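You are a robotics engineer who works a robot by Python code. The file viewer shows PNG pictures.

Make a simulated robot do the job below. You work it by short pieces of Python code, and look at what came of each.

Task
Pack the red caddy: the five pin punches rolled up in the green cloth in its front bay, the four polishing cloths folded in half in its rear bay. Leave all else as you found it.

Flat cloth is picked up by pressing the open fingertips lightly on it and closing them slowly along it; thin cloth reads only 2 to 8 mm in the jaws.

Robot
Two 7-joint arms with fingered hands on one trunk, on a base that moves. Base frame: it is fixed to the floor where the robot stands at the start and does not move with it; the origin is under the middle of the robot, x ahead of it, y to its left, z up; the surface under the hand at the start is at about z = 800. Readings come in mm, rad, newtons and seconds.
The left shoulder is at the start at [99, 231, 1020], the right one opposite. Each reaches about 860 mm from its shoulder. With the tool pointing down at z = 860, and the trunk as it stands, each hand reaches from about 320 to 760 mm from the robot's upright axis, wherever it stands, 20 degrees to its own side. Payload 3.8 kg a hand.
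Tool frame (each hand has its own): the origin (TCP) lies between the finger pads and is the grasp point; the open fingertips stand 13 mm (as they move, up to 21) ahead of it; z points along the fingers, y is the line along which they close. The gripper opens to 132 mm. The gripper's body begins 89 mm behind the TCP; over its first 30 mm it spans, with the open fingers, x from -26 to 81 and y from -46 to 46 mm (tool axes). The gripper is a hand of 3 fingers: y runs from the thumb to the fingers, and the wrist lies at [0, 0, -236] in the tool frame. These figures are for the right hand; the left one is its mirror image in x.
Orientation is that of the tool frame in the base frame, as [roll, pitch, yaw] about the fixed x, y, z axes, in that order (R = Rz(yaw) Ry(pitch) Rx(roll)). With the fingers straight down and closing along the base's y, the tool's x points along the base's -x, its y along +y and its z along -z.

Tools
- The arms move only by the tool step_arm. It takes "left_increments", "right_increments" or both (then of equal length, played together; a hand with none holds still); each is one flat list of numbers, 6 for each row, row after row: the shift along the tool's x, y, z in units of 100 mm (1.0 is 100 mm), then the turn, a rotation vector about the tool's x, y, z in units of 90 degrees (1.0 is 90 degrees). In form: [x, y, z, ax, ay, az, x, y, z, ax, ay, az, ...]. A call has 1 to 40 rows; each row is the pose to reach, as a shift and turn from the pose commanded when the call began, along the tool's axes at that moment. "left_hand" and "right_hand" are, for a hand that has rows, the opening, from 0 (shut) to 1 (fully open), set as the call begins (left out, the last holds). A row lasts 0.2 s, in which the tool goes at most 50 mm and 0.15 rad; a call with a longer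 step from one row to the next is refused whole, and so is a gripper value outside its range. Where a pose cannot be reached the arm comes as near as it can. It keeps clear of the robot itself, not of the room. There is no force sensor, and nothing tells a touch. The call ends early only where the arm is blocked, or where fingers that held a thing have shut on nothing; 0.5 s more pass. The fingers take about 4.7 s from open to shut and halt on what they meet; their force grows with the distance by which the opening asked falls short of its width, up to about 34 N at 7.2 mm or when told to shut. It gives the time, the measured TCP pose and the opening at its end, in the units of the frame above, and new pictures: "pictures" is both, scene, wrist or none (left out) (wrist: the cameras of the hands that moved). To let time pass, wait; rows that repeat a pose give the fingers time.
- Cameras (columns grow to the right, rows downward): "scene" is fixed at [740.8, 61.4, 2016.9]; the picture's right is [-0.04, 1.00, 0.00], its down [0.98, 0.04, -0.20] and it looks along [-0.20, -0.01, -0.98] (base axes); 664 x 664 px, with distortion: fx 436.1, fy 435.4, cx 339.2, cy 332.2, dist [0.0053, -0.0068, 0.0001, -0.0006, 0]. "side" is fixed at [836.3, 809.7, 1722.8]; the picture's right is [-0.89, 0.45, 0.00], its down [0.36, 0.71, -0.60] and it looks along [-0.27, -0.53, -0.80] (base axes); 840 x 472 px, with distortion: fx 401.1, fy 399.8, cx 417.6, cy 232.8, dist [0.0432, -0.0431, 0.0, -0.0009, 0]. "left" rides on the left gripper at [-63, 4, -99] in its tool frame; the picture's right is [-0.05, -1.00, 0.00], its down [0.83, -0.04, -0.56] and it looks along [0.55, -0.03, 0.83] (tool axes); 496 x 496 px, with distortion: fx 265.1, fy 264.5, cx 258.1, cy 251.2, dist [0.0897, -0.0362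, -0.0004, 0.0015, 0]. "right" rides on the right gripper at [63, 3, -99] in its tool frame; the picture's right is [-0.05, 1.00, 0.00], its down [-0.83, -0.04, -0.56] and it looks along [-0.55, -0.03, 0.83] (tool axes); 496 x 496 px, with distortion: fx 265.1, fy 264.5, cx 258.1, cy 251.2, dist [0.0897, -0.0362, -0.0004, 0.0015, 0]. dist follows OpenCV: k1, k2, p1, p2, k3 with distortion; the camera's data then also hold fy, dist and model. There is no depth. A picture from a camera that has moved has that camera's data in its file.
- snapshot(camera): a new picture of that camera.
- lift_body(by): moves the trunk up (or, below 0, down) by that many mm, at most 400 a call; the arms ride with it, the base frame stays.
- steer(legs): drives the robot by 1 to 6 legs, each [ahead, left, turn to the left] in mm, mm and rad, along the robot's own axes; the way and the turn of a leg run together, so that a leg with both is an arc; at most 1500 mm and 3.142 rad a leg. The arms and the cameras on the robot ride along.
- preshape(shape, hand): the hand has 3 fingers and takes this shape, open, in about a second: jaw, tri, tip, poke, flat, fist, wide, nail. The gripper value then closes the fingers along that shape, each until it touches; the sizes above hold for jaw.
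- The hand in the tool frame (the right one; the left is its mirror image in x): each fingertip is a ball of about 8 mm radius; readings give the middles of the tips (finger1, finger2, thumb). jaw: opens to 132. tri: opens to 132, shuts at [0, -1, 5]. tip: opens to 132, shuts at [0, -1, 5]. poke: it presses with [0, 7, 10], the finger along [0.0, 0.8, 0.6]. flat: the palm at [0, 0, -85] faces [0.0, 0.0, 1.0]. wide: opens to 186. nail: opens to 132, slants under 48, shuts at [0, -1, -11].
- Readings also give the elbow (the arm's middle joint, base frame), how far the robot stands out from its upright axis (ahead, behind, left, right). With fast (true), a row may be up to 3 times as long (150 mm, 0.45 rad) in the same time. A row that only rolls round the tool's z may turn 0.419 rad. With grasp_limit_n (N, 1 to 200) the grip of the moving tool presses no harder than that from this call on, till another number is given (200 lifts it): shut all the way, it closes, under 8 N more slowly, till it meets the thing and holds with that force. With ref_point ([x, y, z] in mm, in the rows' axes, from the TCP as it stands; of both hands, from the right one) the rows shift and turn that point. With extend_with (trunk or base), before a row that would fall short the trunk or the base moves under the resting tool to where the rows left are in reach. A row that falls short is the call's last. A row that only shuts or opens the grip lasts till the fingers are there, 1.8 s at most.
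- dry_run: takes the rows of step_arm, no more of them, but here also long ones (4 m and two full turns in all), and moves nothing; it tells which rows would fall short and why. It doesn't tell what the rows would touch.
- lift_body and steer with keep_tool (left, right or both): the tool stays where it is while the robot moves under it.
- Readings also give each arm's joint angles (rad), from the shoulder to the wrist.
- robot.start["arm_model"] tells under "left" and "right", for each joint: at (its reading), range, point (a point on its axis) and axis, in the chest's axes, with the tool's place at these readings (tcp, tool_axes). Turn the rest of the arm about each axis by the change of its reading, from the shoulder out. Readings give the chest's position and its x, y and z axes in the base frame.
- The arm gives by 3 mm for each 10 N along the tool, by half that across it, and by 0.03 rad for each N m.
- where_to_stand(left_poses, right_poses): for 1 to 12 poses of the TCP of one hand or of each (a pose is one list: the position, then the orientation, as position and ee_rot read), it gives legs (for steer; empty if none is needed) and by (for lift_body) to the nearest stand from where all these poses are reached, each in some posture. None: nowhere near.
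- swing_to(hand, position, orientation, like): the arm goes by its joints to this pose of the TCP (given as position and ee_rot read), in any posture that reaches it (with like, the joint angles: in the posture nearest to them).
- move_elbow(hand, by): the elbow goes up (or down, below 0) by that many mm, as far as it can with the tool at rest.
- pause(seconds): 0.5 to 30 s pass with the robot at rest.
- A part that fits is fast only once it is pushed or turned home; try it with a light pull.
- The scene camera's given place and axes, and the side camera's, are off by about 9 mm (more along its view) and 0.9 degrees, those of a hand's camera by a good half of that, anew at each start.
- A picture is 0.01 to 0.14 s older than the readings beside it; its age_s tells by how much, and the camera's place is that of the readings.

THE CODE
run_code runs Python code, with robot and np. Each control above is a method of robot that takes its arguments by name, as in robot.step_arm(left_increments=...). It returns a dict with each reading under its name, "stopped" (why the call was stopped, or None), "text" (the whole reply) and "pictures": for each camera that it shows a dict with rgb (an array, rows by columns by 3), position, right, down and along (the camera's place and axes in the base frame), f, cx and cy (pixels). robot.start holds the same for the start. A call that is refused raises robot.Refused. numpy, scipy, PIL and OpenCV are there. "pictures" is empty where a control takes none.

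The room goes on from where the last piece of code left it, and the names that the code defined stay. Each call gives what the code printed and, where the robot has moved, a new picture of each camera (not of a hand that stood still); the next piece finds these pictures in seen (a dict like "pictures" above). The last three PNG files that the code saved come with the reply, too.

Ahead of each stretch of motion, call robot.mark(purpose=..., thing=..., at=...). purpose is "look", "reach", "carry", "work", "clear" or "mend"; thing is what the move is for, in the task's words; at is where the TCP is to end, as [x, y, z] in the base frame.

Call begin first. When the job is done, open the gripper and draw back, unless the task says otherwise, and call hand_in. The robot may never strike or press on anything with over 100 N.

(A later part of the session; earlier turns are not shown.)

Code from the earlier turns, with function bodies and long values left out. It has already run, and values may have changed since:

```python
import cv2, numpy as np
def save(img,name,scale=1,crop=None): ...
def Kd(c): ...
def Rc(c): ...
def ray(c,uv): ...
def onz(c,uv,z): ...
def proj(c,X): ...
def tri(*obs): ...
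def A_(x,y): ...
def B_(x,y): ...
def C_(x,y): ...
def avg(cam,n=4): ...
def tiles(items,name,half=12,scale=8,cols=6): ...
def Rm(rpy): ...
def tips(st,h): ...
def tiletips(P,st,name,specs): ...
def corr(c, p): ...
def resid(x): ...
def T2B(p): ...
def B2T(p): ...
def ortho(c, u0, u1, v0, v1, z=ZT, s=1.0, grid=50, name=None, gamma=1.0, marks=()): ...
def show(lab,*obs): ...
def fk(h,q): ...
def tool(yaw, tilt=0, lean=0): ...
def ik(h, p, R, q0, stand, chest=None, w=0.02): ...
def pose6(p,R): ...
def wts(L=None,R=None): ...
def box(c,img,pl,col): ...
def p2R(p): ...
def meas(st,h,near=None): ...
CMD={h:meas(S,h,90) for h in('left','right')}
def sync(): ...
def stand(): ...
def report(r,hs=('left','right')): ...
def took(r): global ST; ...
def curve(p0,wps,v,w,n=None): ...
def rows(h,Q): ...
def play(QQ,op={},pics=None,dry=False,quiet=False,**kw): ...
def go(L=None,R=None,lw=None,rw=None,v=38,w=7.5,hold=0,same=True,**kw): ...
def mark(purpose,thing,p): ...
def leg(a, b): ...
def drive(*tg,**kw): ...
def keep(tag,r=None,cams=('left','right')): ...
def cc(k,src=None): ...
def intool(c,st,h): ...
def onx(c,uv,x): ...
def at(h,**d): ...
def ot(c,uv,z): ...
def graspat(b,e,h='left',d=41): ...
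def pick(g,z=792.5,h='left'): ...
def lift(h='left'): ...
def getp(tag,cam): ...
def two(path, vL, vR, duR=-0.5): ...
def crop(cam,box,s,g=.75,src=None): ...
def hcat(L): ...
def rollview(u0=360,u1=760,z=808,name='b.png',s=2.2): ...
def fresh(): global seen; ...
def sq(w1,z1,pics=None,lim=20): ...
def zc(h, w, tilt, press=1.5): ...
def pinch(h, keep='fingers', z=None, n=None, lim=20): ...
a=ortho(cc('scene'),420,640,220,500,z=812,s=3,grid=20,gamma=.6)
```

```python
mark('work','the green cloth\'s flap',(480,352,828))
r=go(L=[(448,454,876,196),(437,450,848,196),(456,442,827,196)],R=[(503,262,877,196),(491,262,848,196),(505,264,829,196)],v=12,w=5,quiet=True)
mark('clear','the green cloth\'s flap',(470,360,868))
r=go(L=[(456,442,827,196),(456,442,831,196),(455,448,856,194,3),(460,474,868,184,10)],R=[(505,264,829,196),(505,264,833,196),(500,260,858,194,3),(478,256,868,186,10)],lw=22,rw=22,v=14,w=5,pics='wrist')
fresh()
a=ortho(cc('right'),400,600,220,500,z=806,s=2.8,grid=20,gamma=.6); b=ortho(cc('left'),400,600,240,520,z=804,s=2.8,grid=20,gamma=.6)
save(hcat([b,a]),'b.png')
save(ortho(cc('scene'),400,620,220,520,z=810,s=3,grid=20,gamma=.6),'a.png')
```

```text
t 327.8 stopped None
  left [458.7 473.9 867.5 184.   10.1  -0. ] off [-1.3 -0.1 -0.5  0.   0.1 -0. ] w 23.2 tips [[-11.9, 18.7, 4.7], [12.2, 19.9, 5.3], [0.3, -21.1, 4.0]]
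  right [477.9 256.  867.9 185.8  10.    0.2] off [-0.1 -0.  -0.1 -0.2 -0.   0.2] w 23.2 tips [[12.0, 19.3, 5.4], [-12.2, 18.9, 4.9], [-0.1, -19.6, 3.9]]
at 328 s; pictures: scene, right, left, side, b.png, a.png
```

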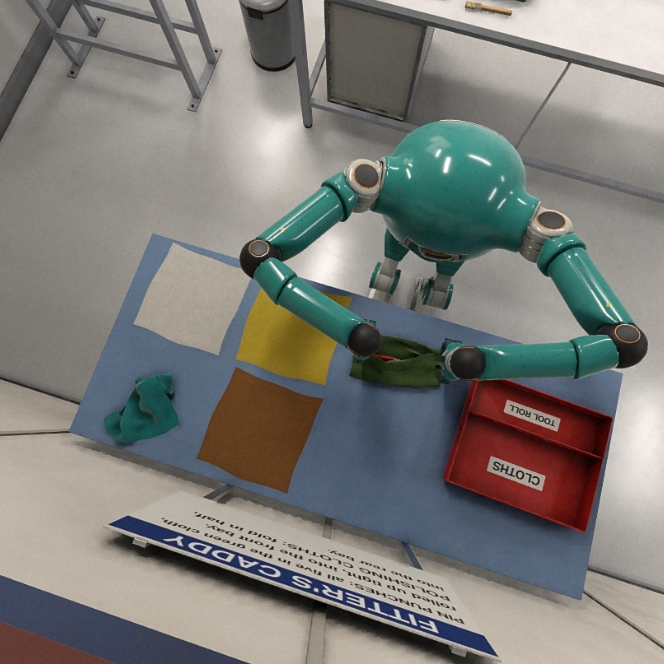

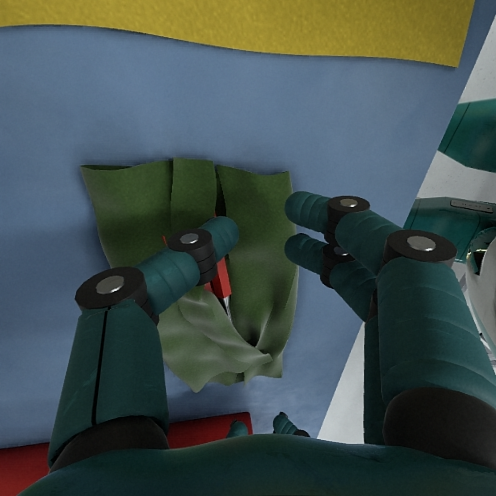

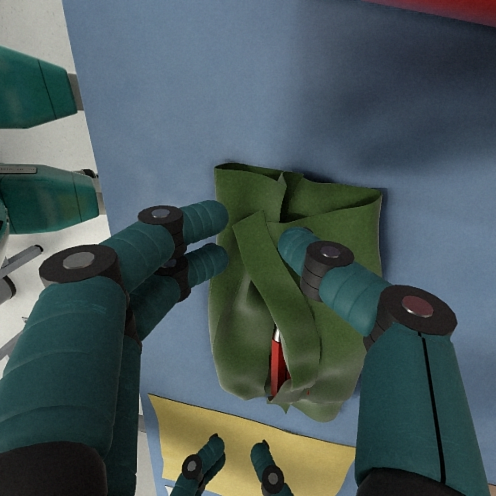

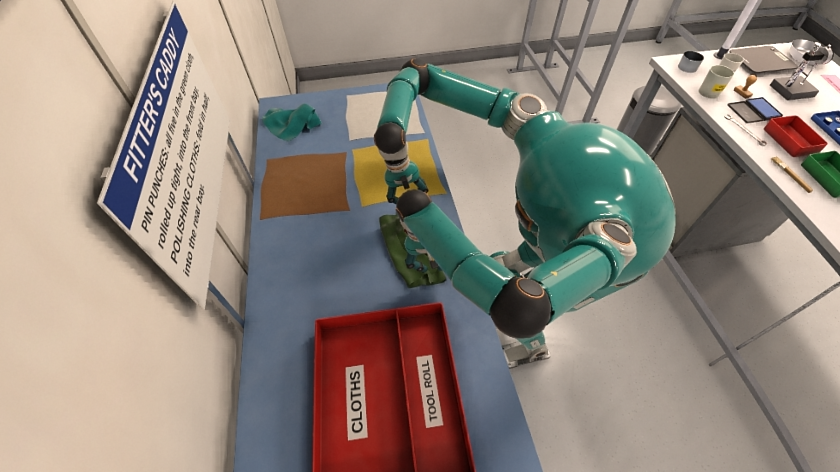

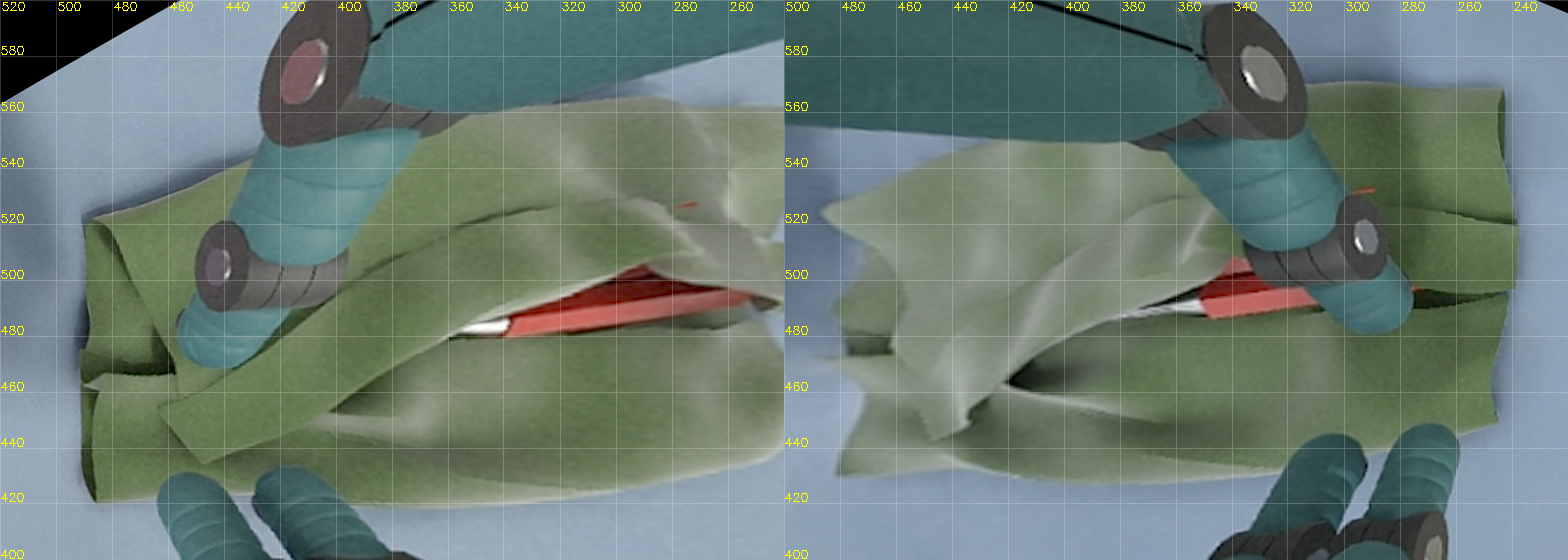

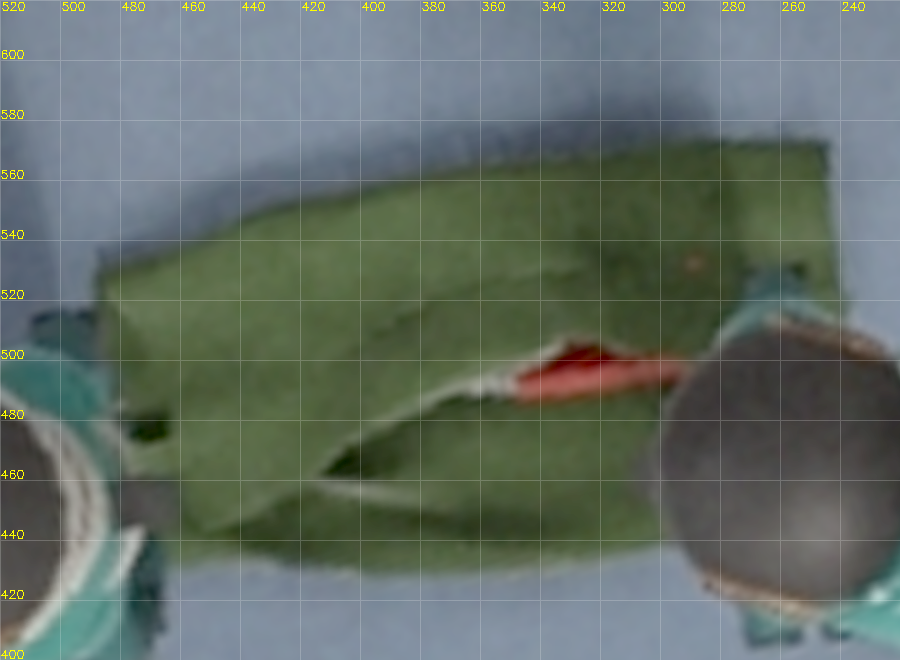

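```python
print(CMD)
fresh()
rollview(360,620)
```

```text
{'left': array([460., 474., 868., 184.,  10.,   0.]), 'right': array([478., 256., 868., 186.,  10.,   0.])}
at 328 s; pictures: b.png
```

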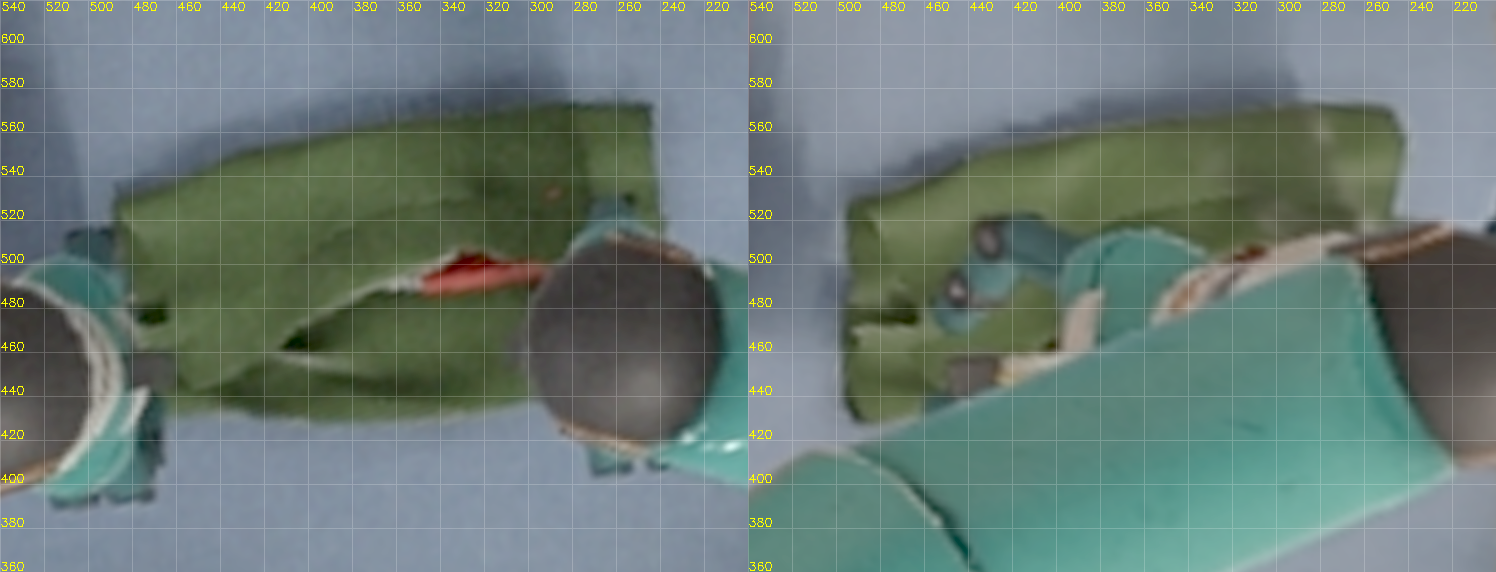

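```python
from PIL import Image
def raw(cam,s=2,g=0.75):
    im=cc(cam)['rgb'] if isinstance(cc(cam),dict) else None
    return im
save(hcat([crop('left',(0,0,496,496),1.9),crop('right',(0,0,496,496),1.9)]),'a.png') if True else None
```

```text
at 328 s; pictures: a.png
```

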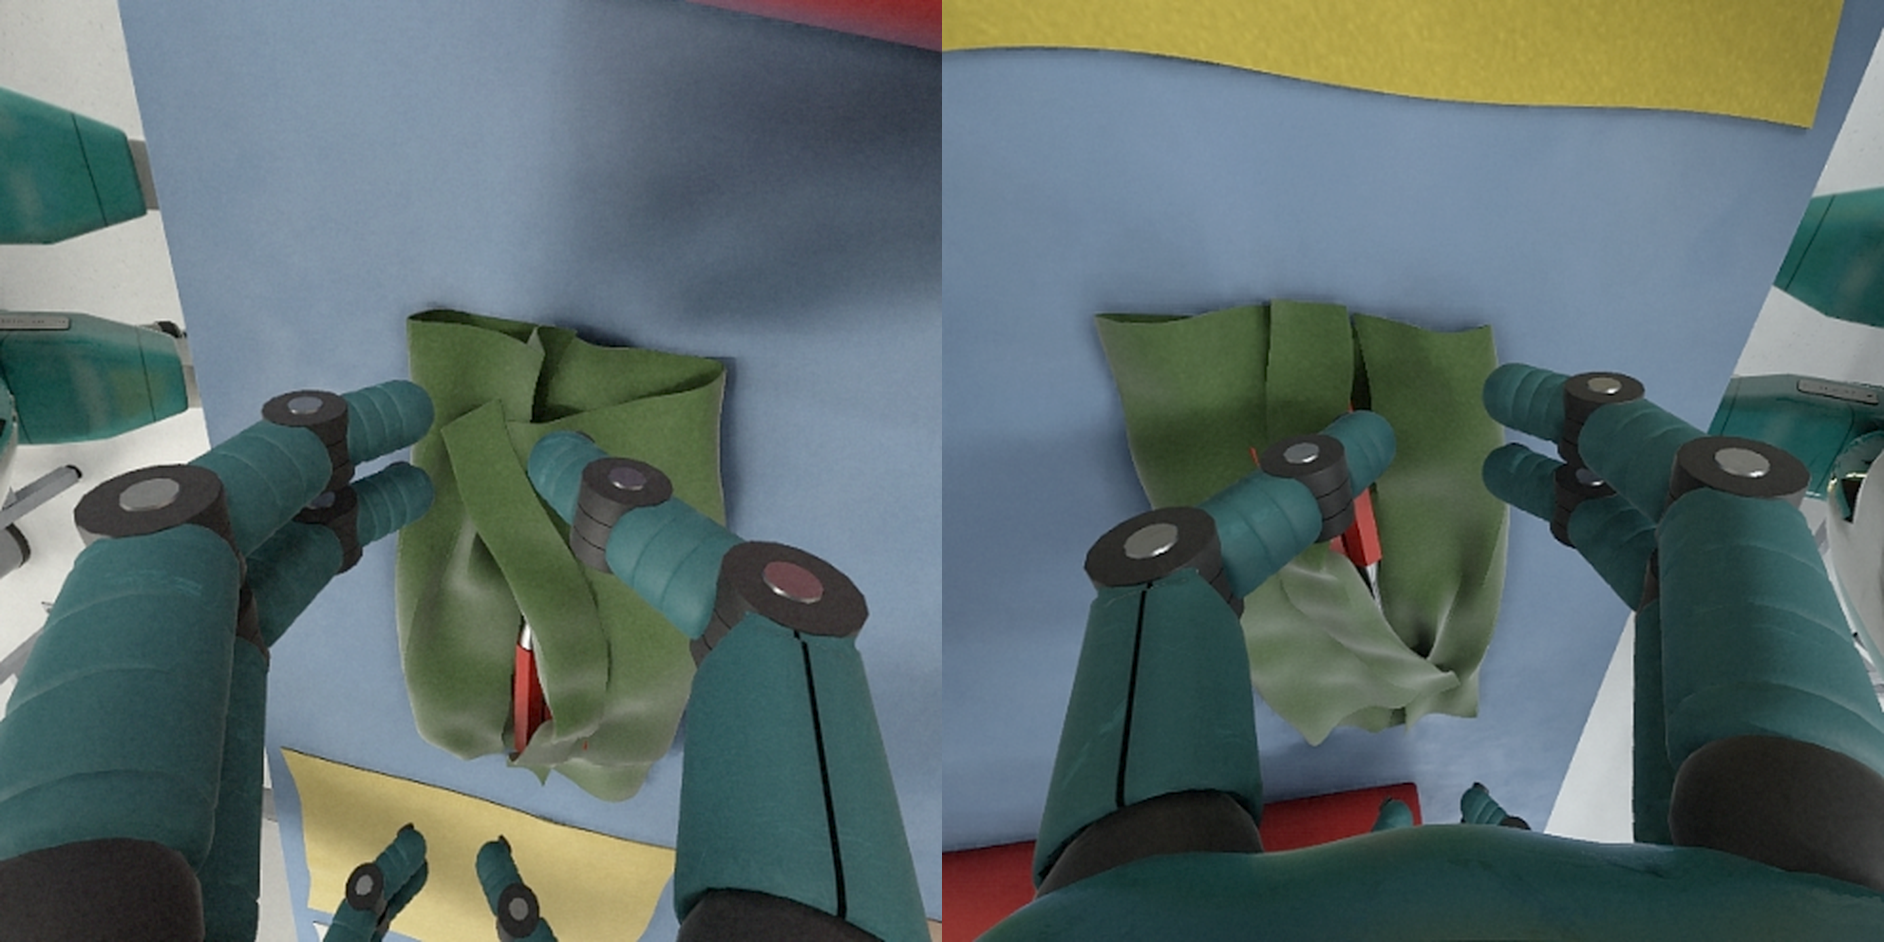

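```python
zl=zc('left',23,10,-0.6); zr=zc('right',23,10,-0.6); print(zl,zr)
go(L=[(449,478,zl,184,10,0),(358,476,zl,184,10,0)],R=[(467,255,zr,186,10,0),(380,253,zr,186,10,0)],dry=True)
mark('mend','green cloth',(467,255,zr))
r=go(L=[(450,478,zl+14,184,10,0),(449,478,zl,184,10,0)],R=[(468,255,zr+14,186,10,0),(467,255,zr,186,10,0)],v=22)
fresh(); save(hcat([crop('left',(100,100,400,400),3),crop('right',(100,100,400,400),3)]),'a.png')
```

```text
816.6101782295663 819.1101782295663
6 rows: every row is in reach
left fingertips at the last pose, as now bent (base frame): [[455.0, 378.0, 815.0], [450.0, 355.0, 815.0], [492.0, 358.0, 809.0]]
right fingertips at the last pose, as now bent (base frame): [[413.0, 133.0, 817.0], [417.0, 156.0, 818.0], [453.0, 138.0, 812.0]]
t 329.0 stopped None
  left [448.4 477.9 817.6 184.2   9.8  -0. ] off [-0.6 -0.1  1.   0.2 -0.2 -0. ] w 23.2 tips [[-11.9, 18.7, 4.7], [12.2, 19.9, 5.3], [0.1, -19.4, 3.8]]
  right [467.2 255.1 819.1 185.9   9.8   0.1] off [ 0.2  0.1 -0.  -0.1 -0.2  0.1] w 23.2 tips [[12.0, 19.3, 5.4], [-12.2, 18.9, 4.9], [-0.1, -19.6, 3.9]]
at 329 s; pictures: scene, right, left, side, a.png
```

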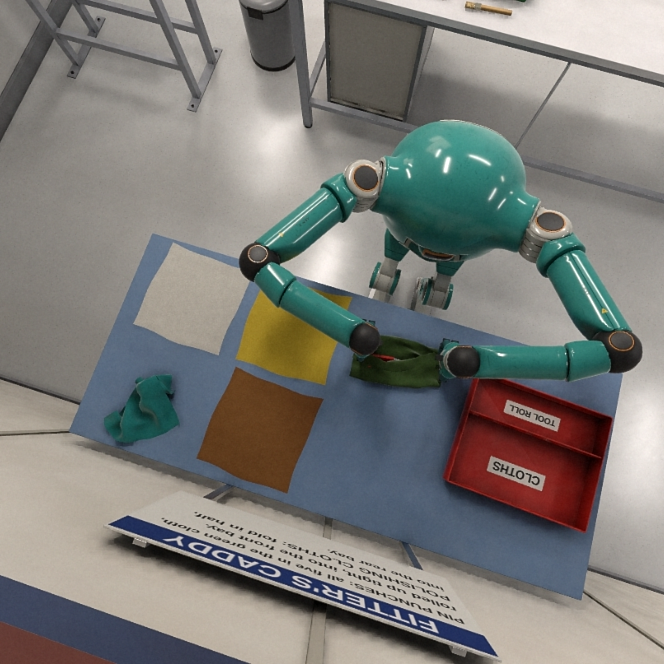

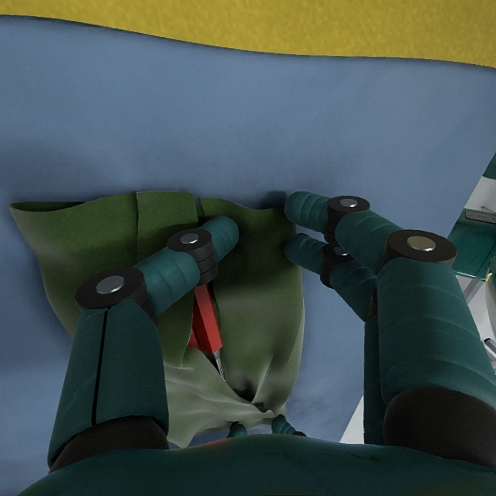

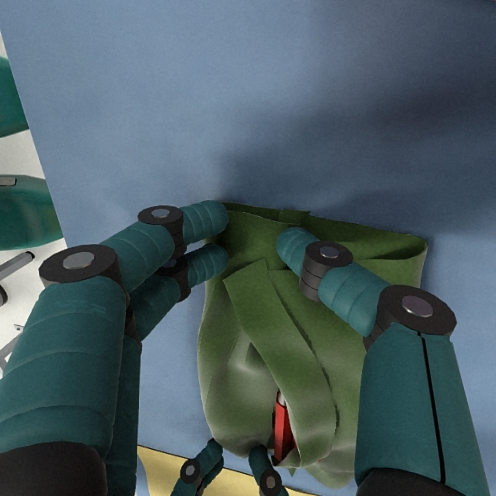

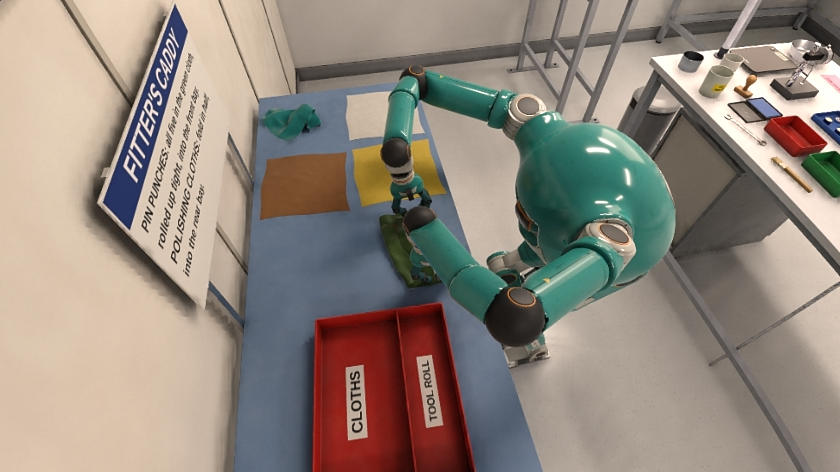

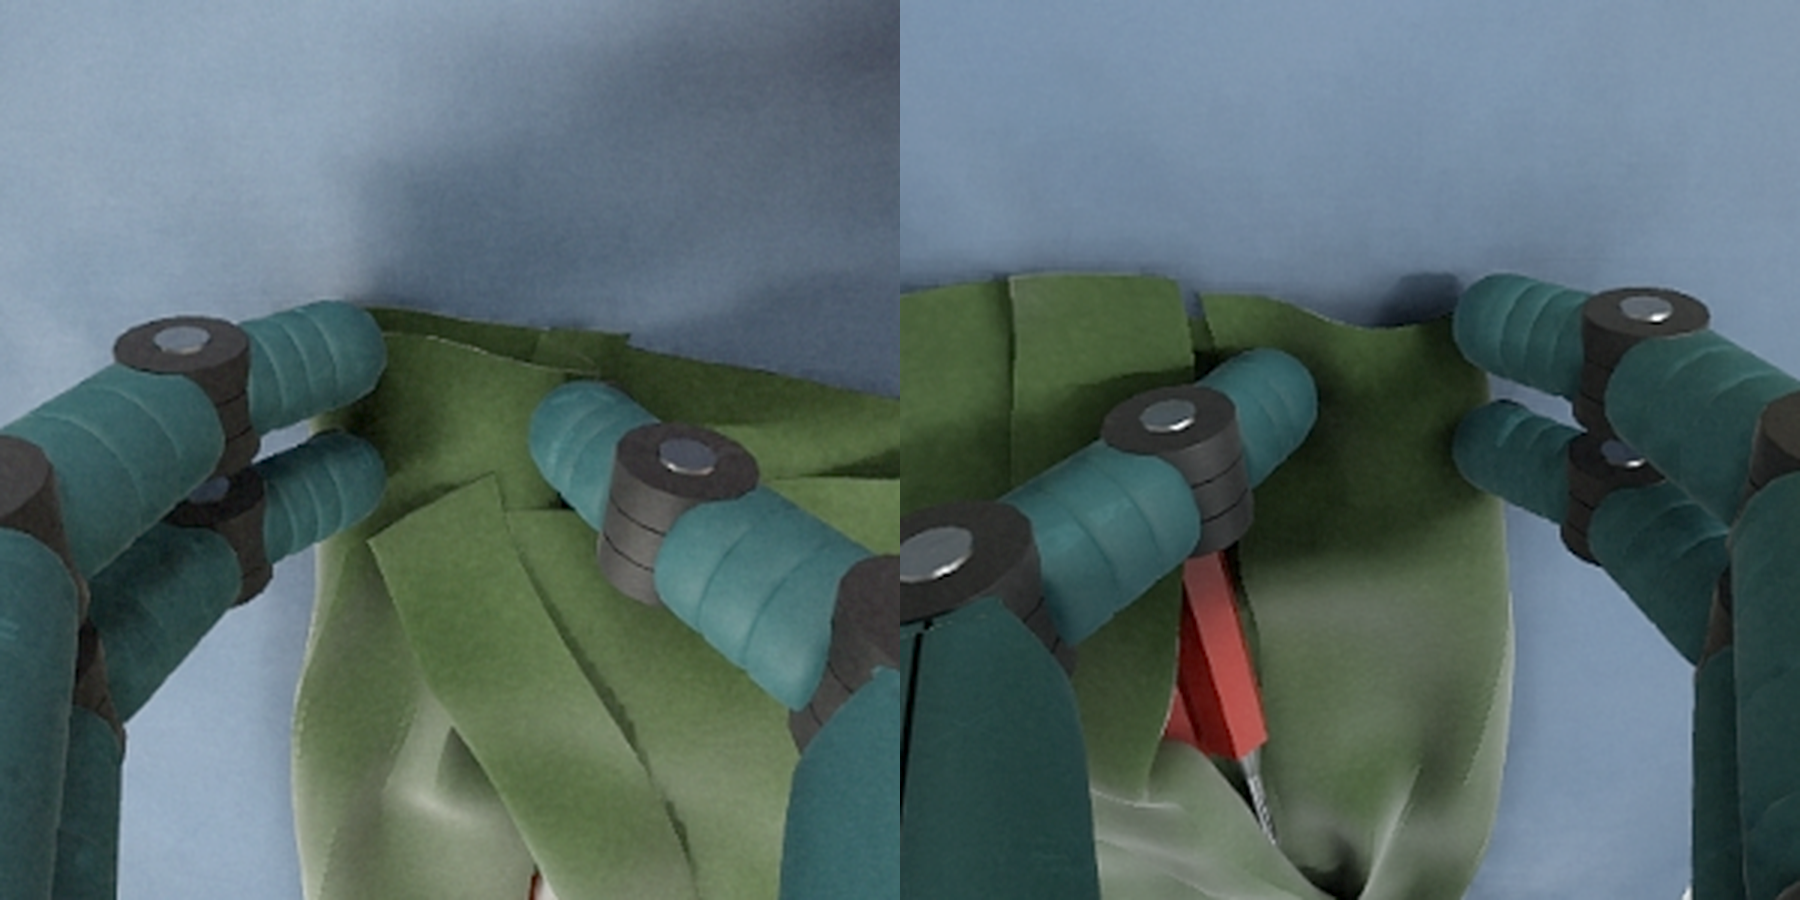

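```python
mark('mend','green cloth',(427,254,zr))
r=go(L=[at('left',du=-40,dv=-1,dz=0.9)],R=[at('right',du=-40,dv=-1,dz=-0.3)],v=14)
fresh(); save(hcat([crop('left',(100,100,450,450),2.6),crop('right',(50,100,400,450),2.6)]),'a.png'); rollview(340,620)
```

```text
t 330.4 stopped None
  left [409.2 476.5 818.8 184.2   9.6  -0. ] off [ 0.2 -0.5  1.3  0.2 -0.4 -0. ] w 22.0 tips [[-11.9, 18.7, 4.7], [12.2, 19.9, 5.3], [-0.7, -20.4, 4.1]]
  right [427.2 254.1 819.3 185.9   9.9   0.2] off [ 0.2  0.1  0.5 -0.1 -0.1  0.2] w 23.2 tips [[12.0, 19.3, 5.4], [-12.2, 18.9, 4.9], [-0.1, -19.6, 3.9]]
at 330 s; pictures: scene, right, left, side, a.png, b.png
```

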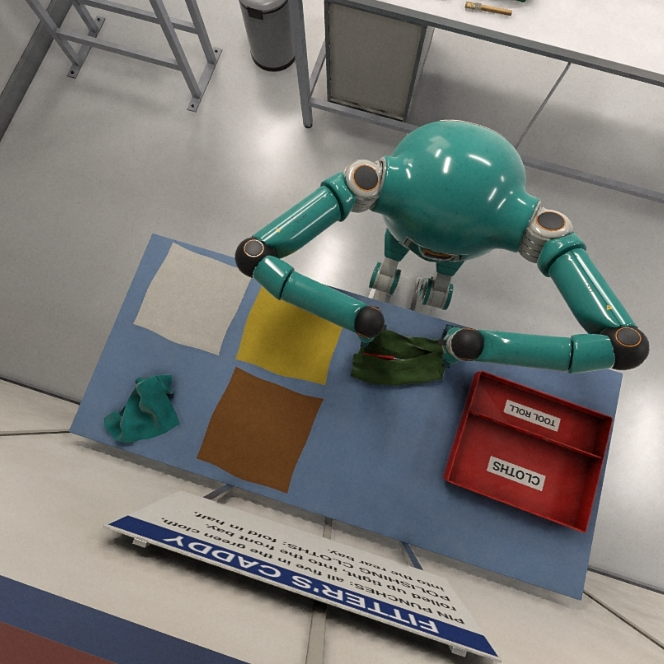

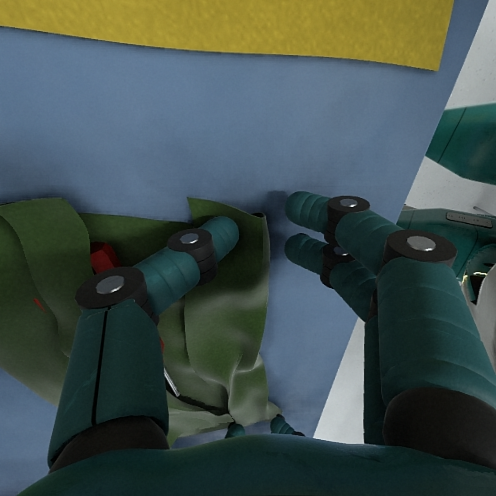

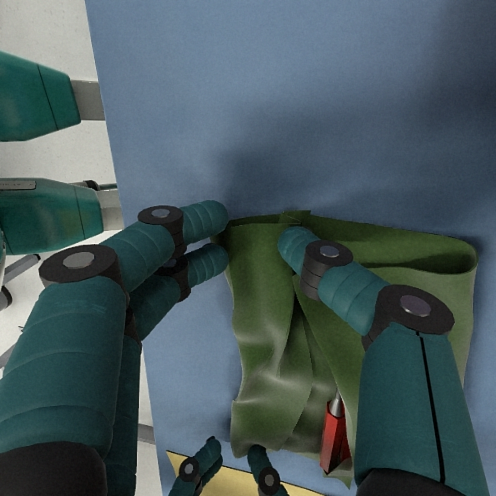

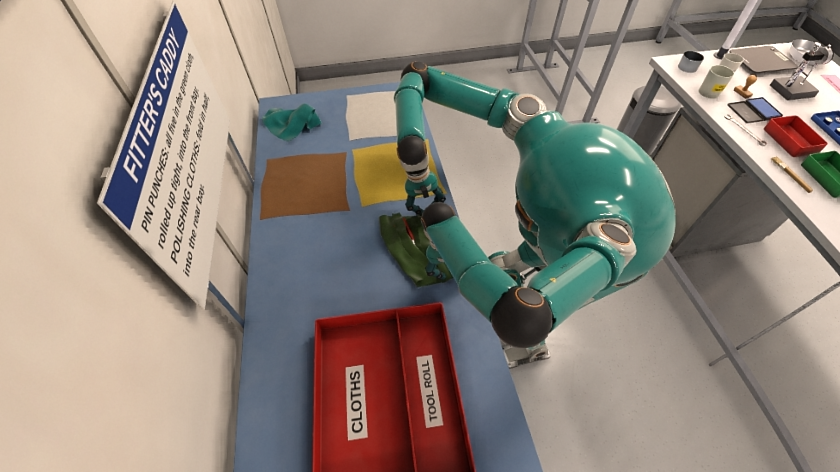

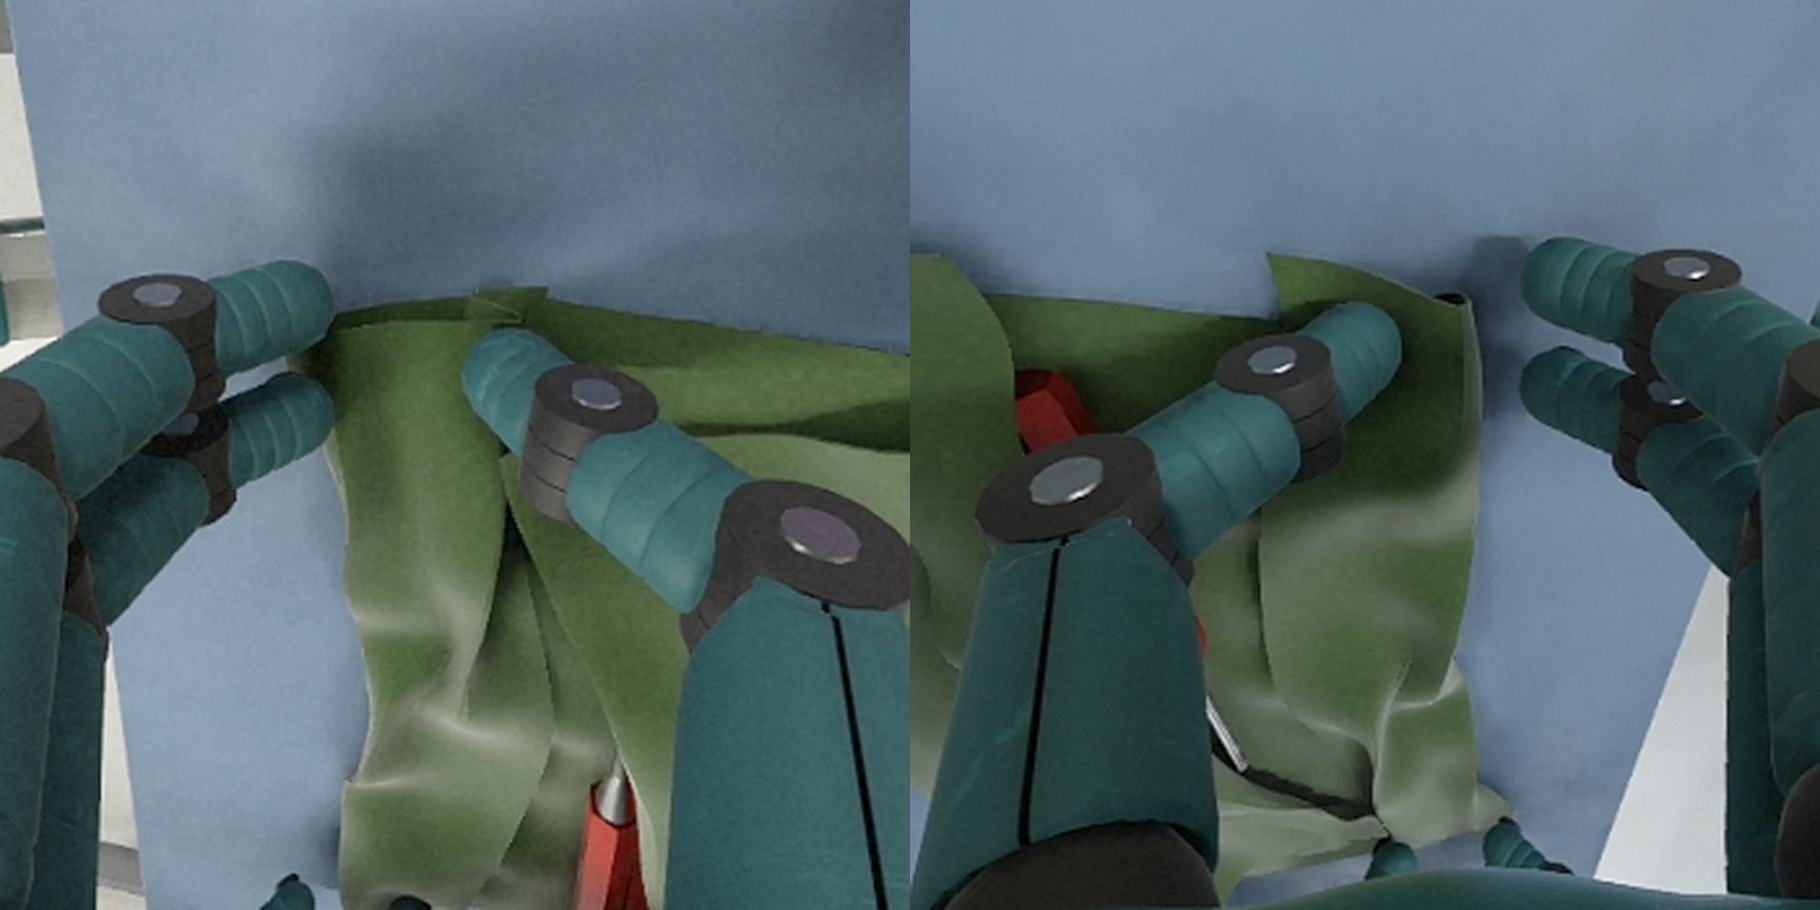

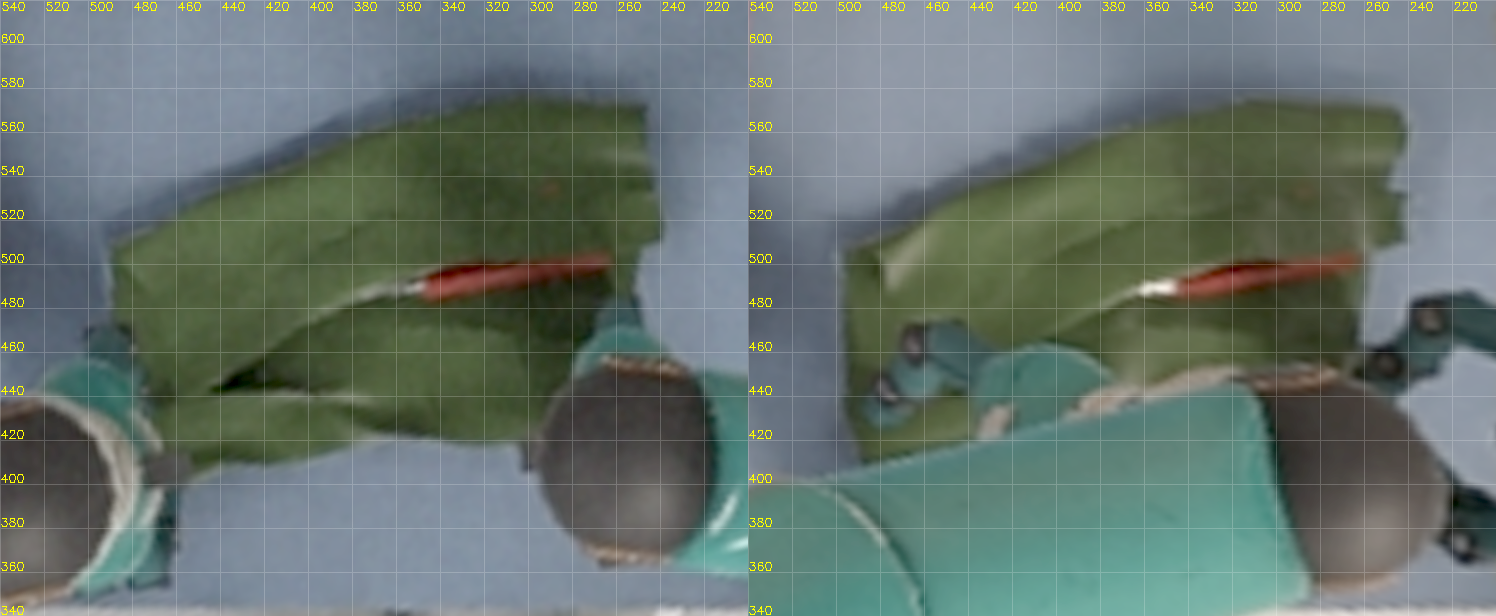

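```python
mark('mend','green cloth',(391,252,zr))
L=[at('left',du=-2,z=819.8),at('left',du=-12,z=819.8),at('left',du=-24,z=819.0)]
R=[at('right',du=-4),at('right',du=-20,dv=-2),at('right',du=-36,dv=-4)]
r=go(L=L,R=R,v=14)
fresh(); save(hcat([crop('left',(100,100,450,450),2.6),crop('right',(50,100,400,450),2.6)]),'a.png'); rollview(340,620)
```

```text
t 331.8 stopped None
  left [384.3 476.9 818.7 184.1  10.    0.1] off [-0.7 -0.1 -0.3  0.1  0.   0.1] w 23.6 tips [[-11.9, 18.7, 4.7], [12.2, 19.9, 5.3], [0.1, -19.7, 4.1]]
  right [390.9 249.9 819.1 186.    9.8   0.2] off [-0.1 -0.1  0.3 -0.  -0.2  0.2] w 23.2 tips [[12.0, 19.3, 5.4], [-12.2, 18.9, 4.9], [-0.1, -19.6, 3.9]]
at 332 s; pictures: scene, right, left, side, a.png, b.png
```

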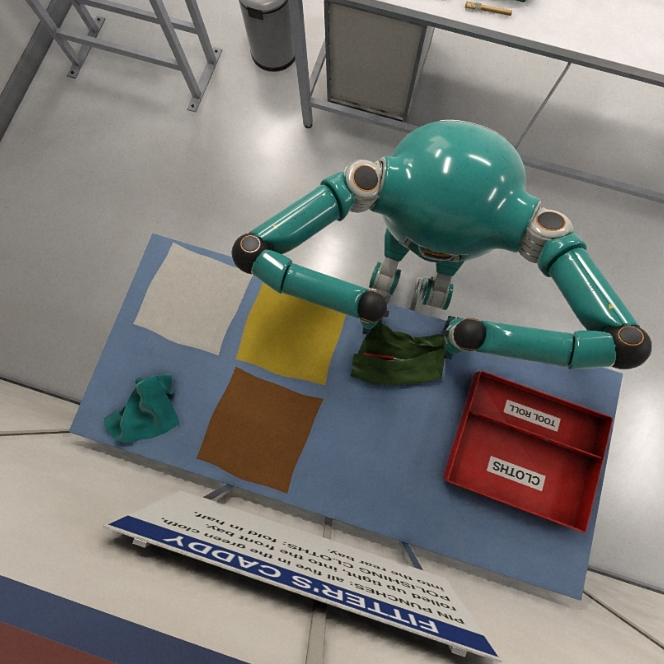

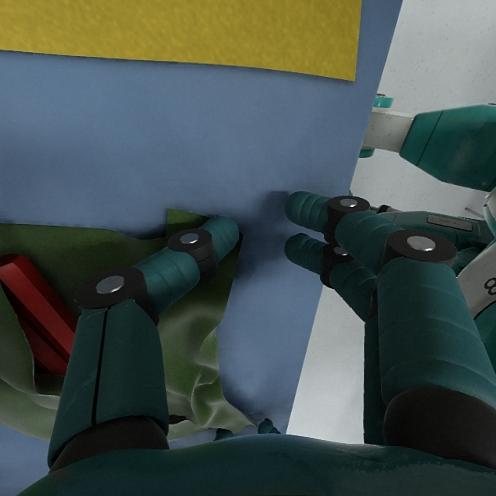

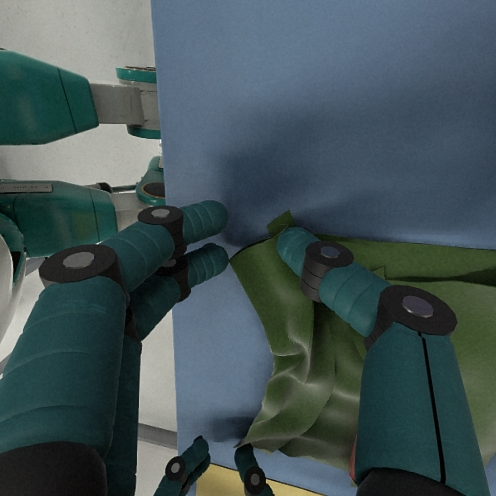

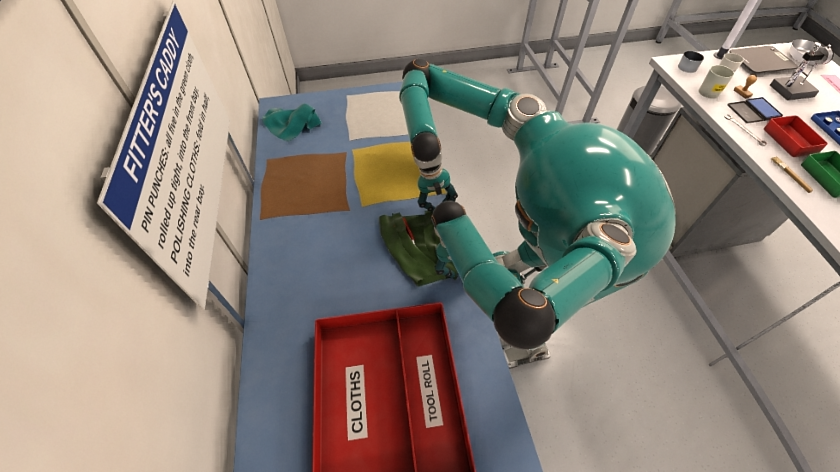

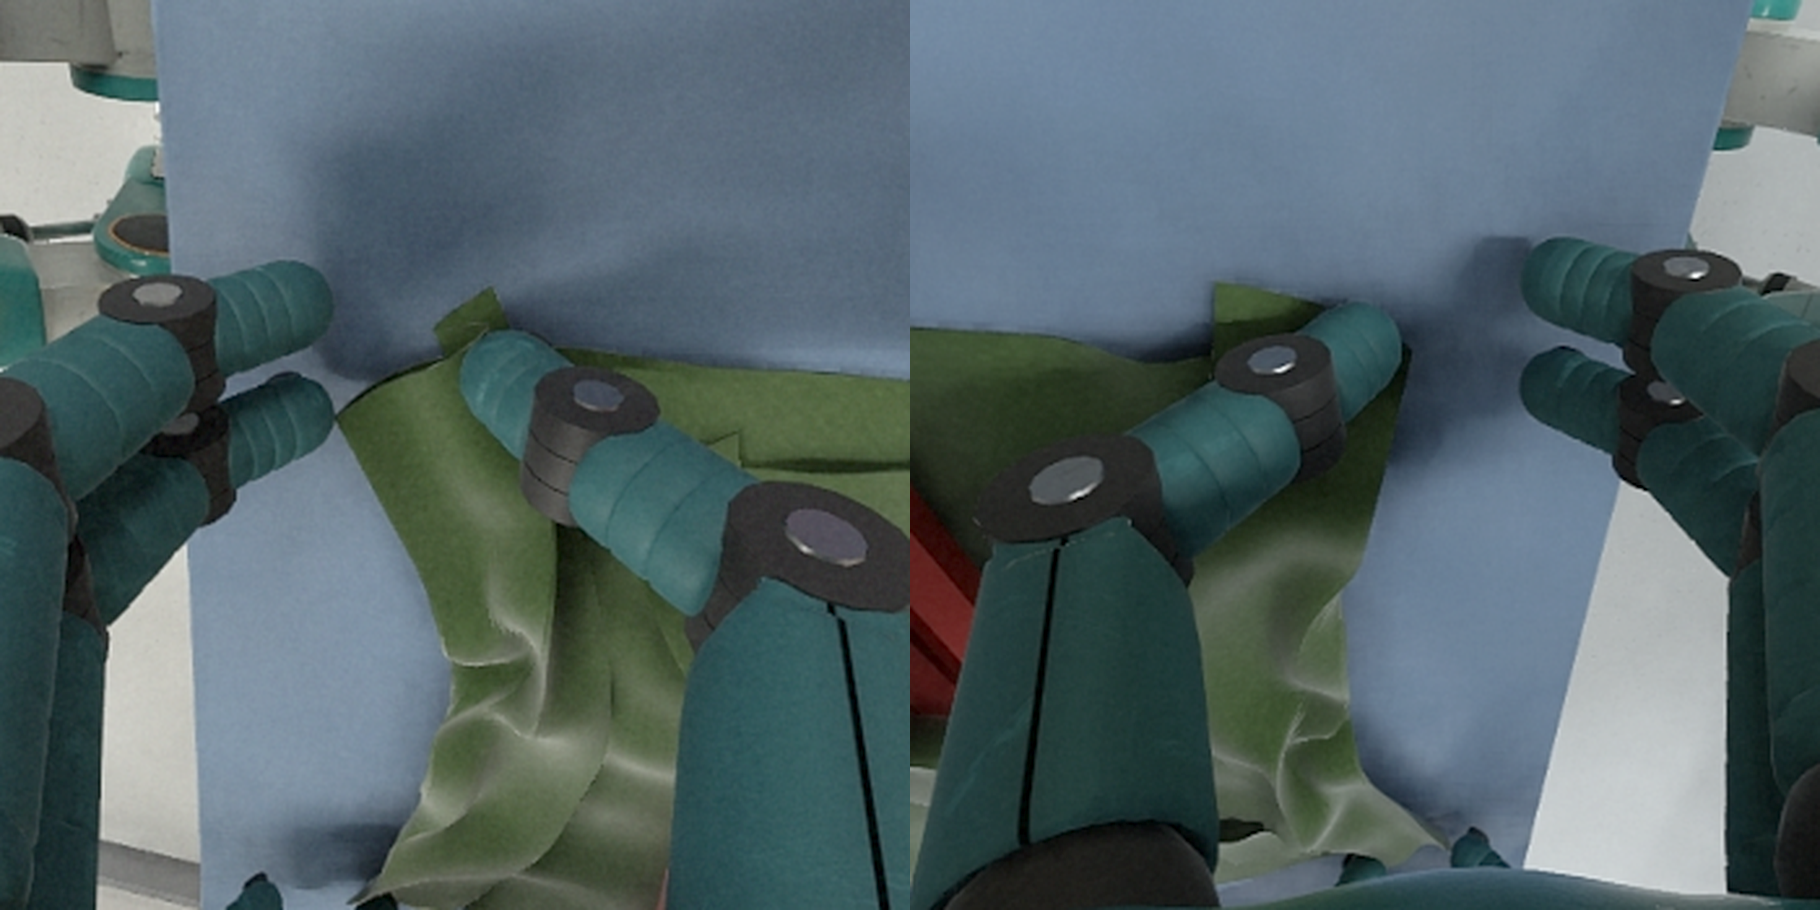

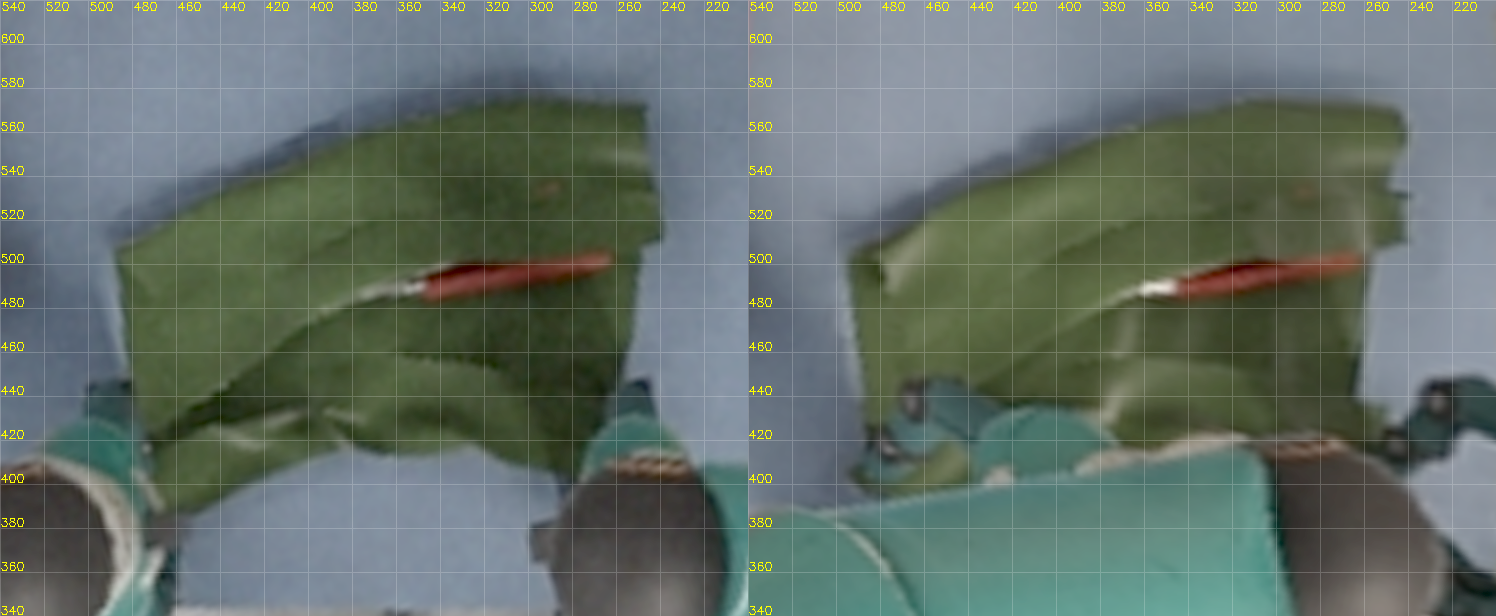

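```python
mark('reach','green cloth',(410,262,862))
r=go(L=[at('left',z=836),(396,466,866,186,3,0)],R=[at('right',z=836),(408,268,866,180,3,0)],v=25)
r=play({'left':np.array([CMD['left']]*2),'right':np.array([CMD['right']]*2)},{'left':40,'right':40})
fresh(); save(hcat([crop('left',(100,100,450,450),2.6),crop('right',(50,100,400,450),2.6)]),'a.png')
save(hcat([ortho(cc('left'),340,560,330,540,z=802,s=4,grid=20,gamma=.7),ortho(cc('right'),340,560,210,420,z=802,s=4,grid=20,gamma=.7)]),'c.png')
```

```text
t 333.3 stopped None
  left [395.3 466.3 865.5 186.    3.    0.1] off [-0.7  0.3 -0.5 -0.   0.   0.1] w 21.1 tips [[-11.9, 18.7, 4.7], [12.2, 19.9, 5.3], [0.7, -20.2, 4.9]]
  right [407.9 268.4 866.1 179.9   3.    0.2] off [-0.1  0.4  0.1 -0.1  0.   0.2] w 23.2 tips [[12.0, 19.3, 5.4], [-12.2, 18.9, 4.9], [-0.1, -19.6, 3.9]]
t 334.2 stopped None
  left [395.  466.2 865.6 186.    3.    0.1] off [-1.   0.2 -0.4 -0.   0.   0.1] w 38.1 tips [[-11.4, 28.0, 5.0], [12.8, 27.5, 4.2], [0.2, -28.6, 5.0]]
  right [407.7 268.3 866.  180.    3.1   0.3] off [-0.3  0.3 -0.  -0.   0.1  0.3] w 40.3 tips [[12.3, 27.4, 5.3], [-12.8, 27.8, 5.4], [0.1, -29.0, 3.5]]
at 334 s; pictures: scene, right, left, side, a.png, c.png
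```

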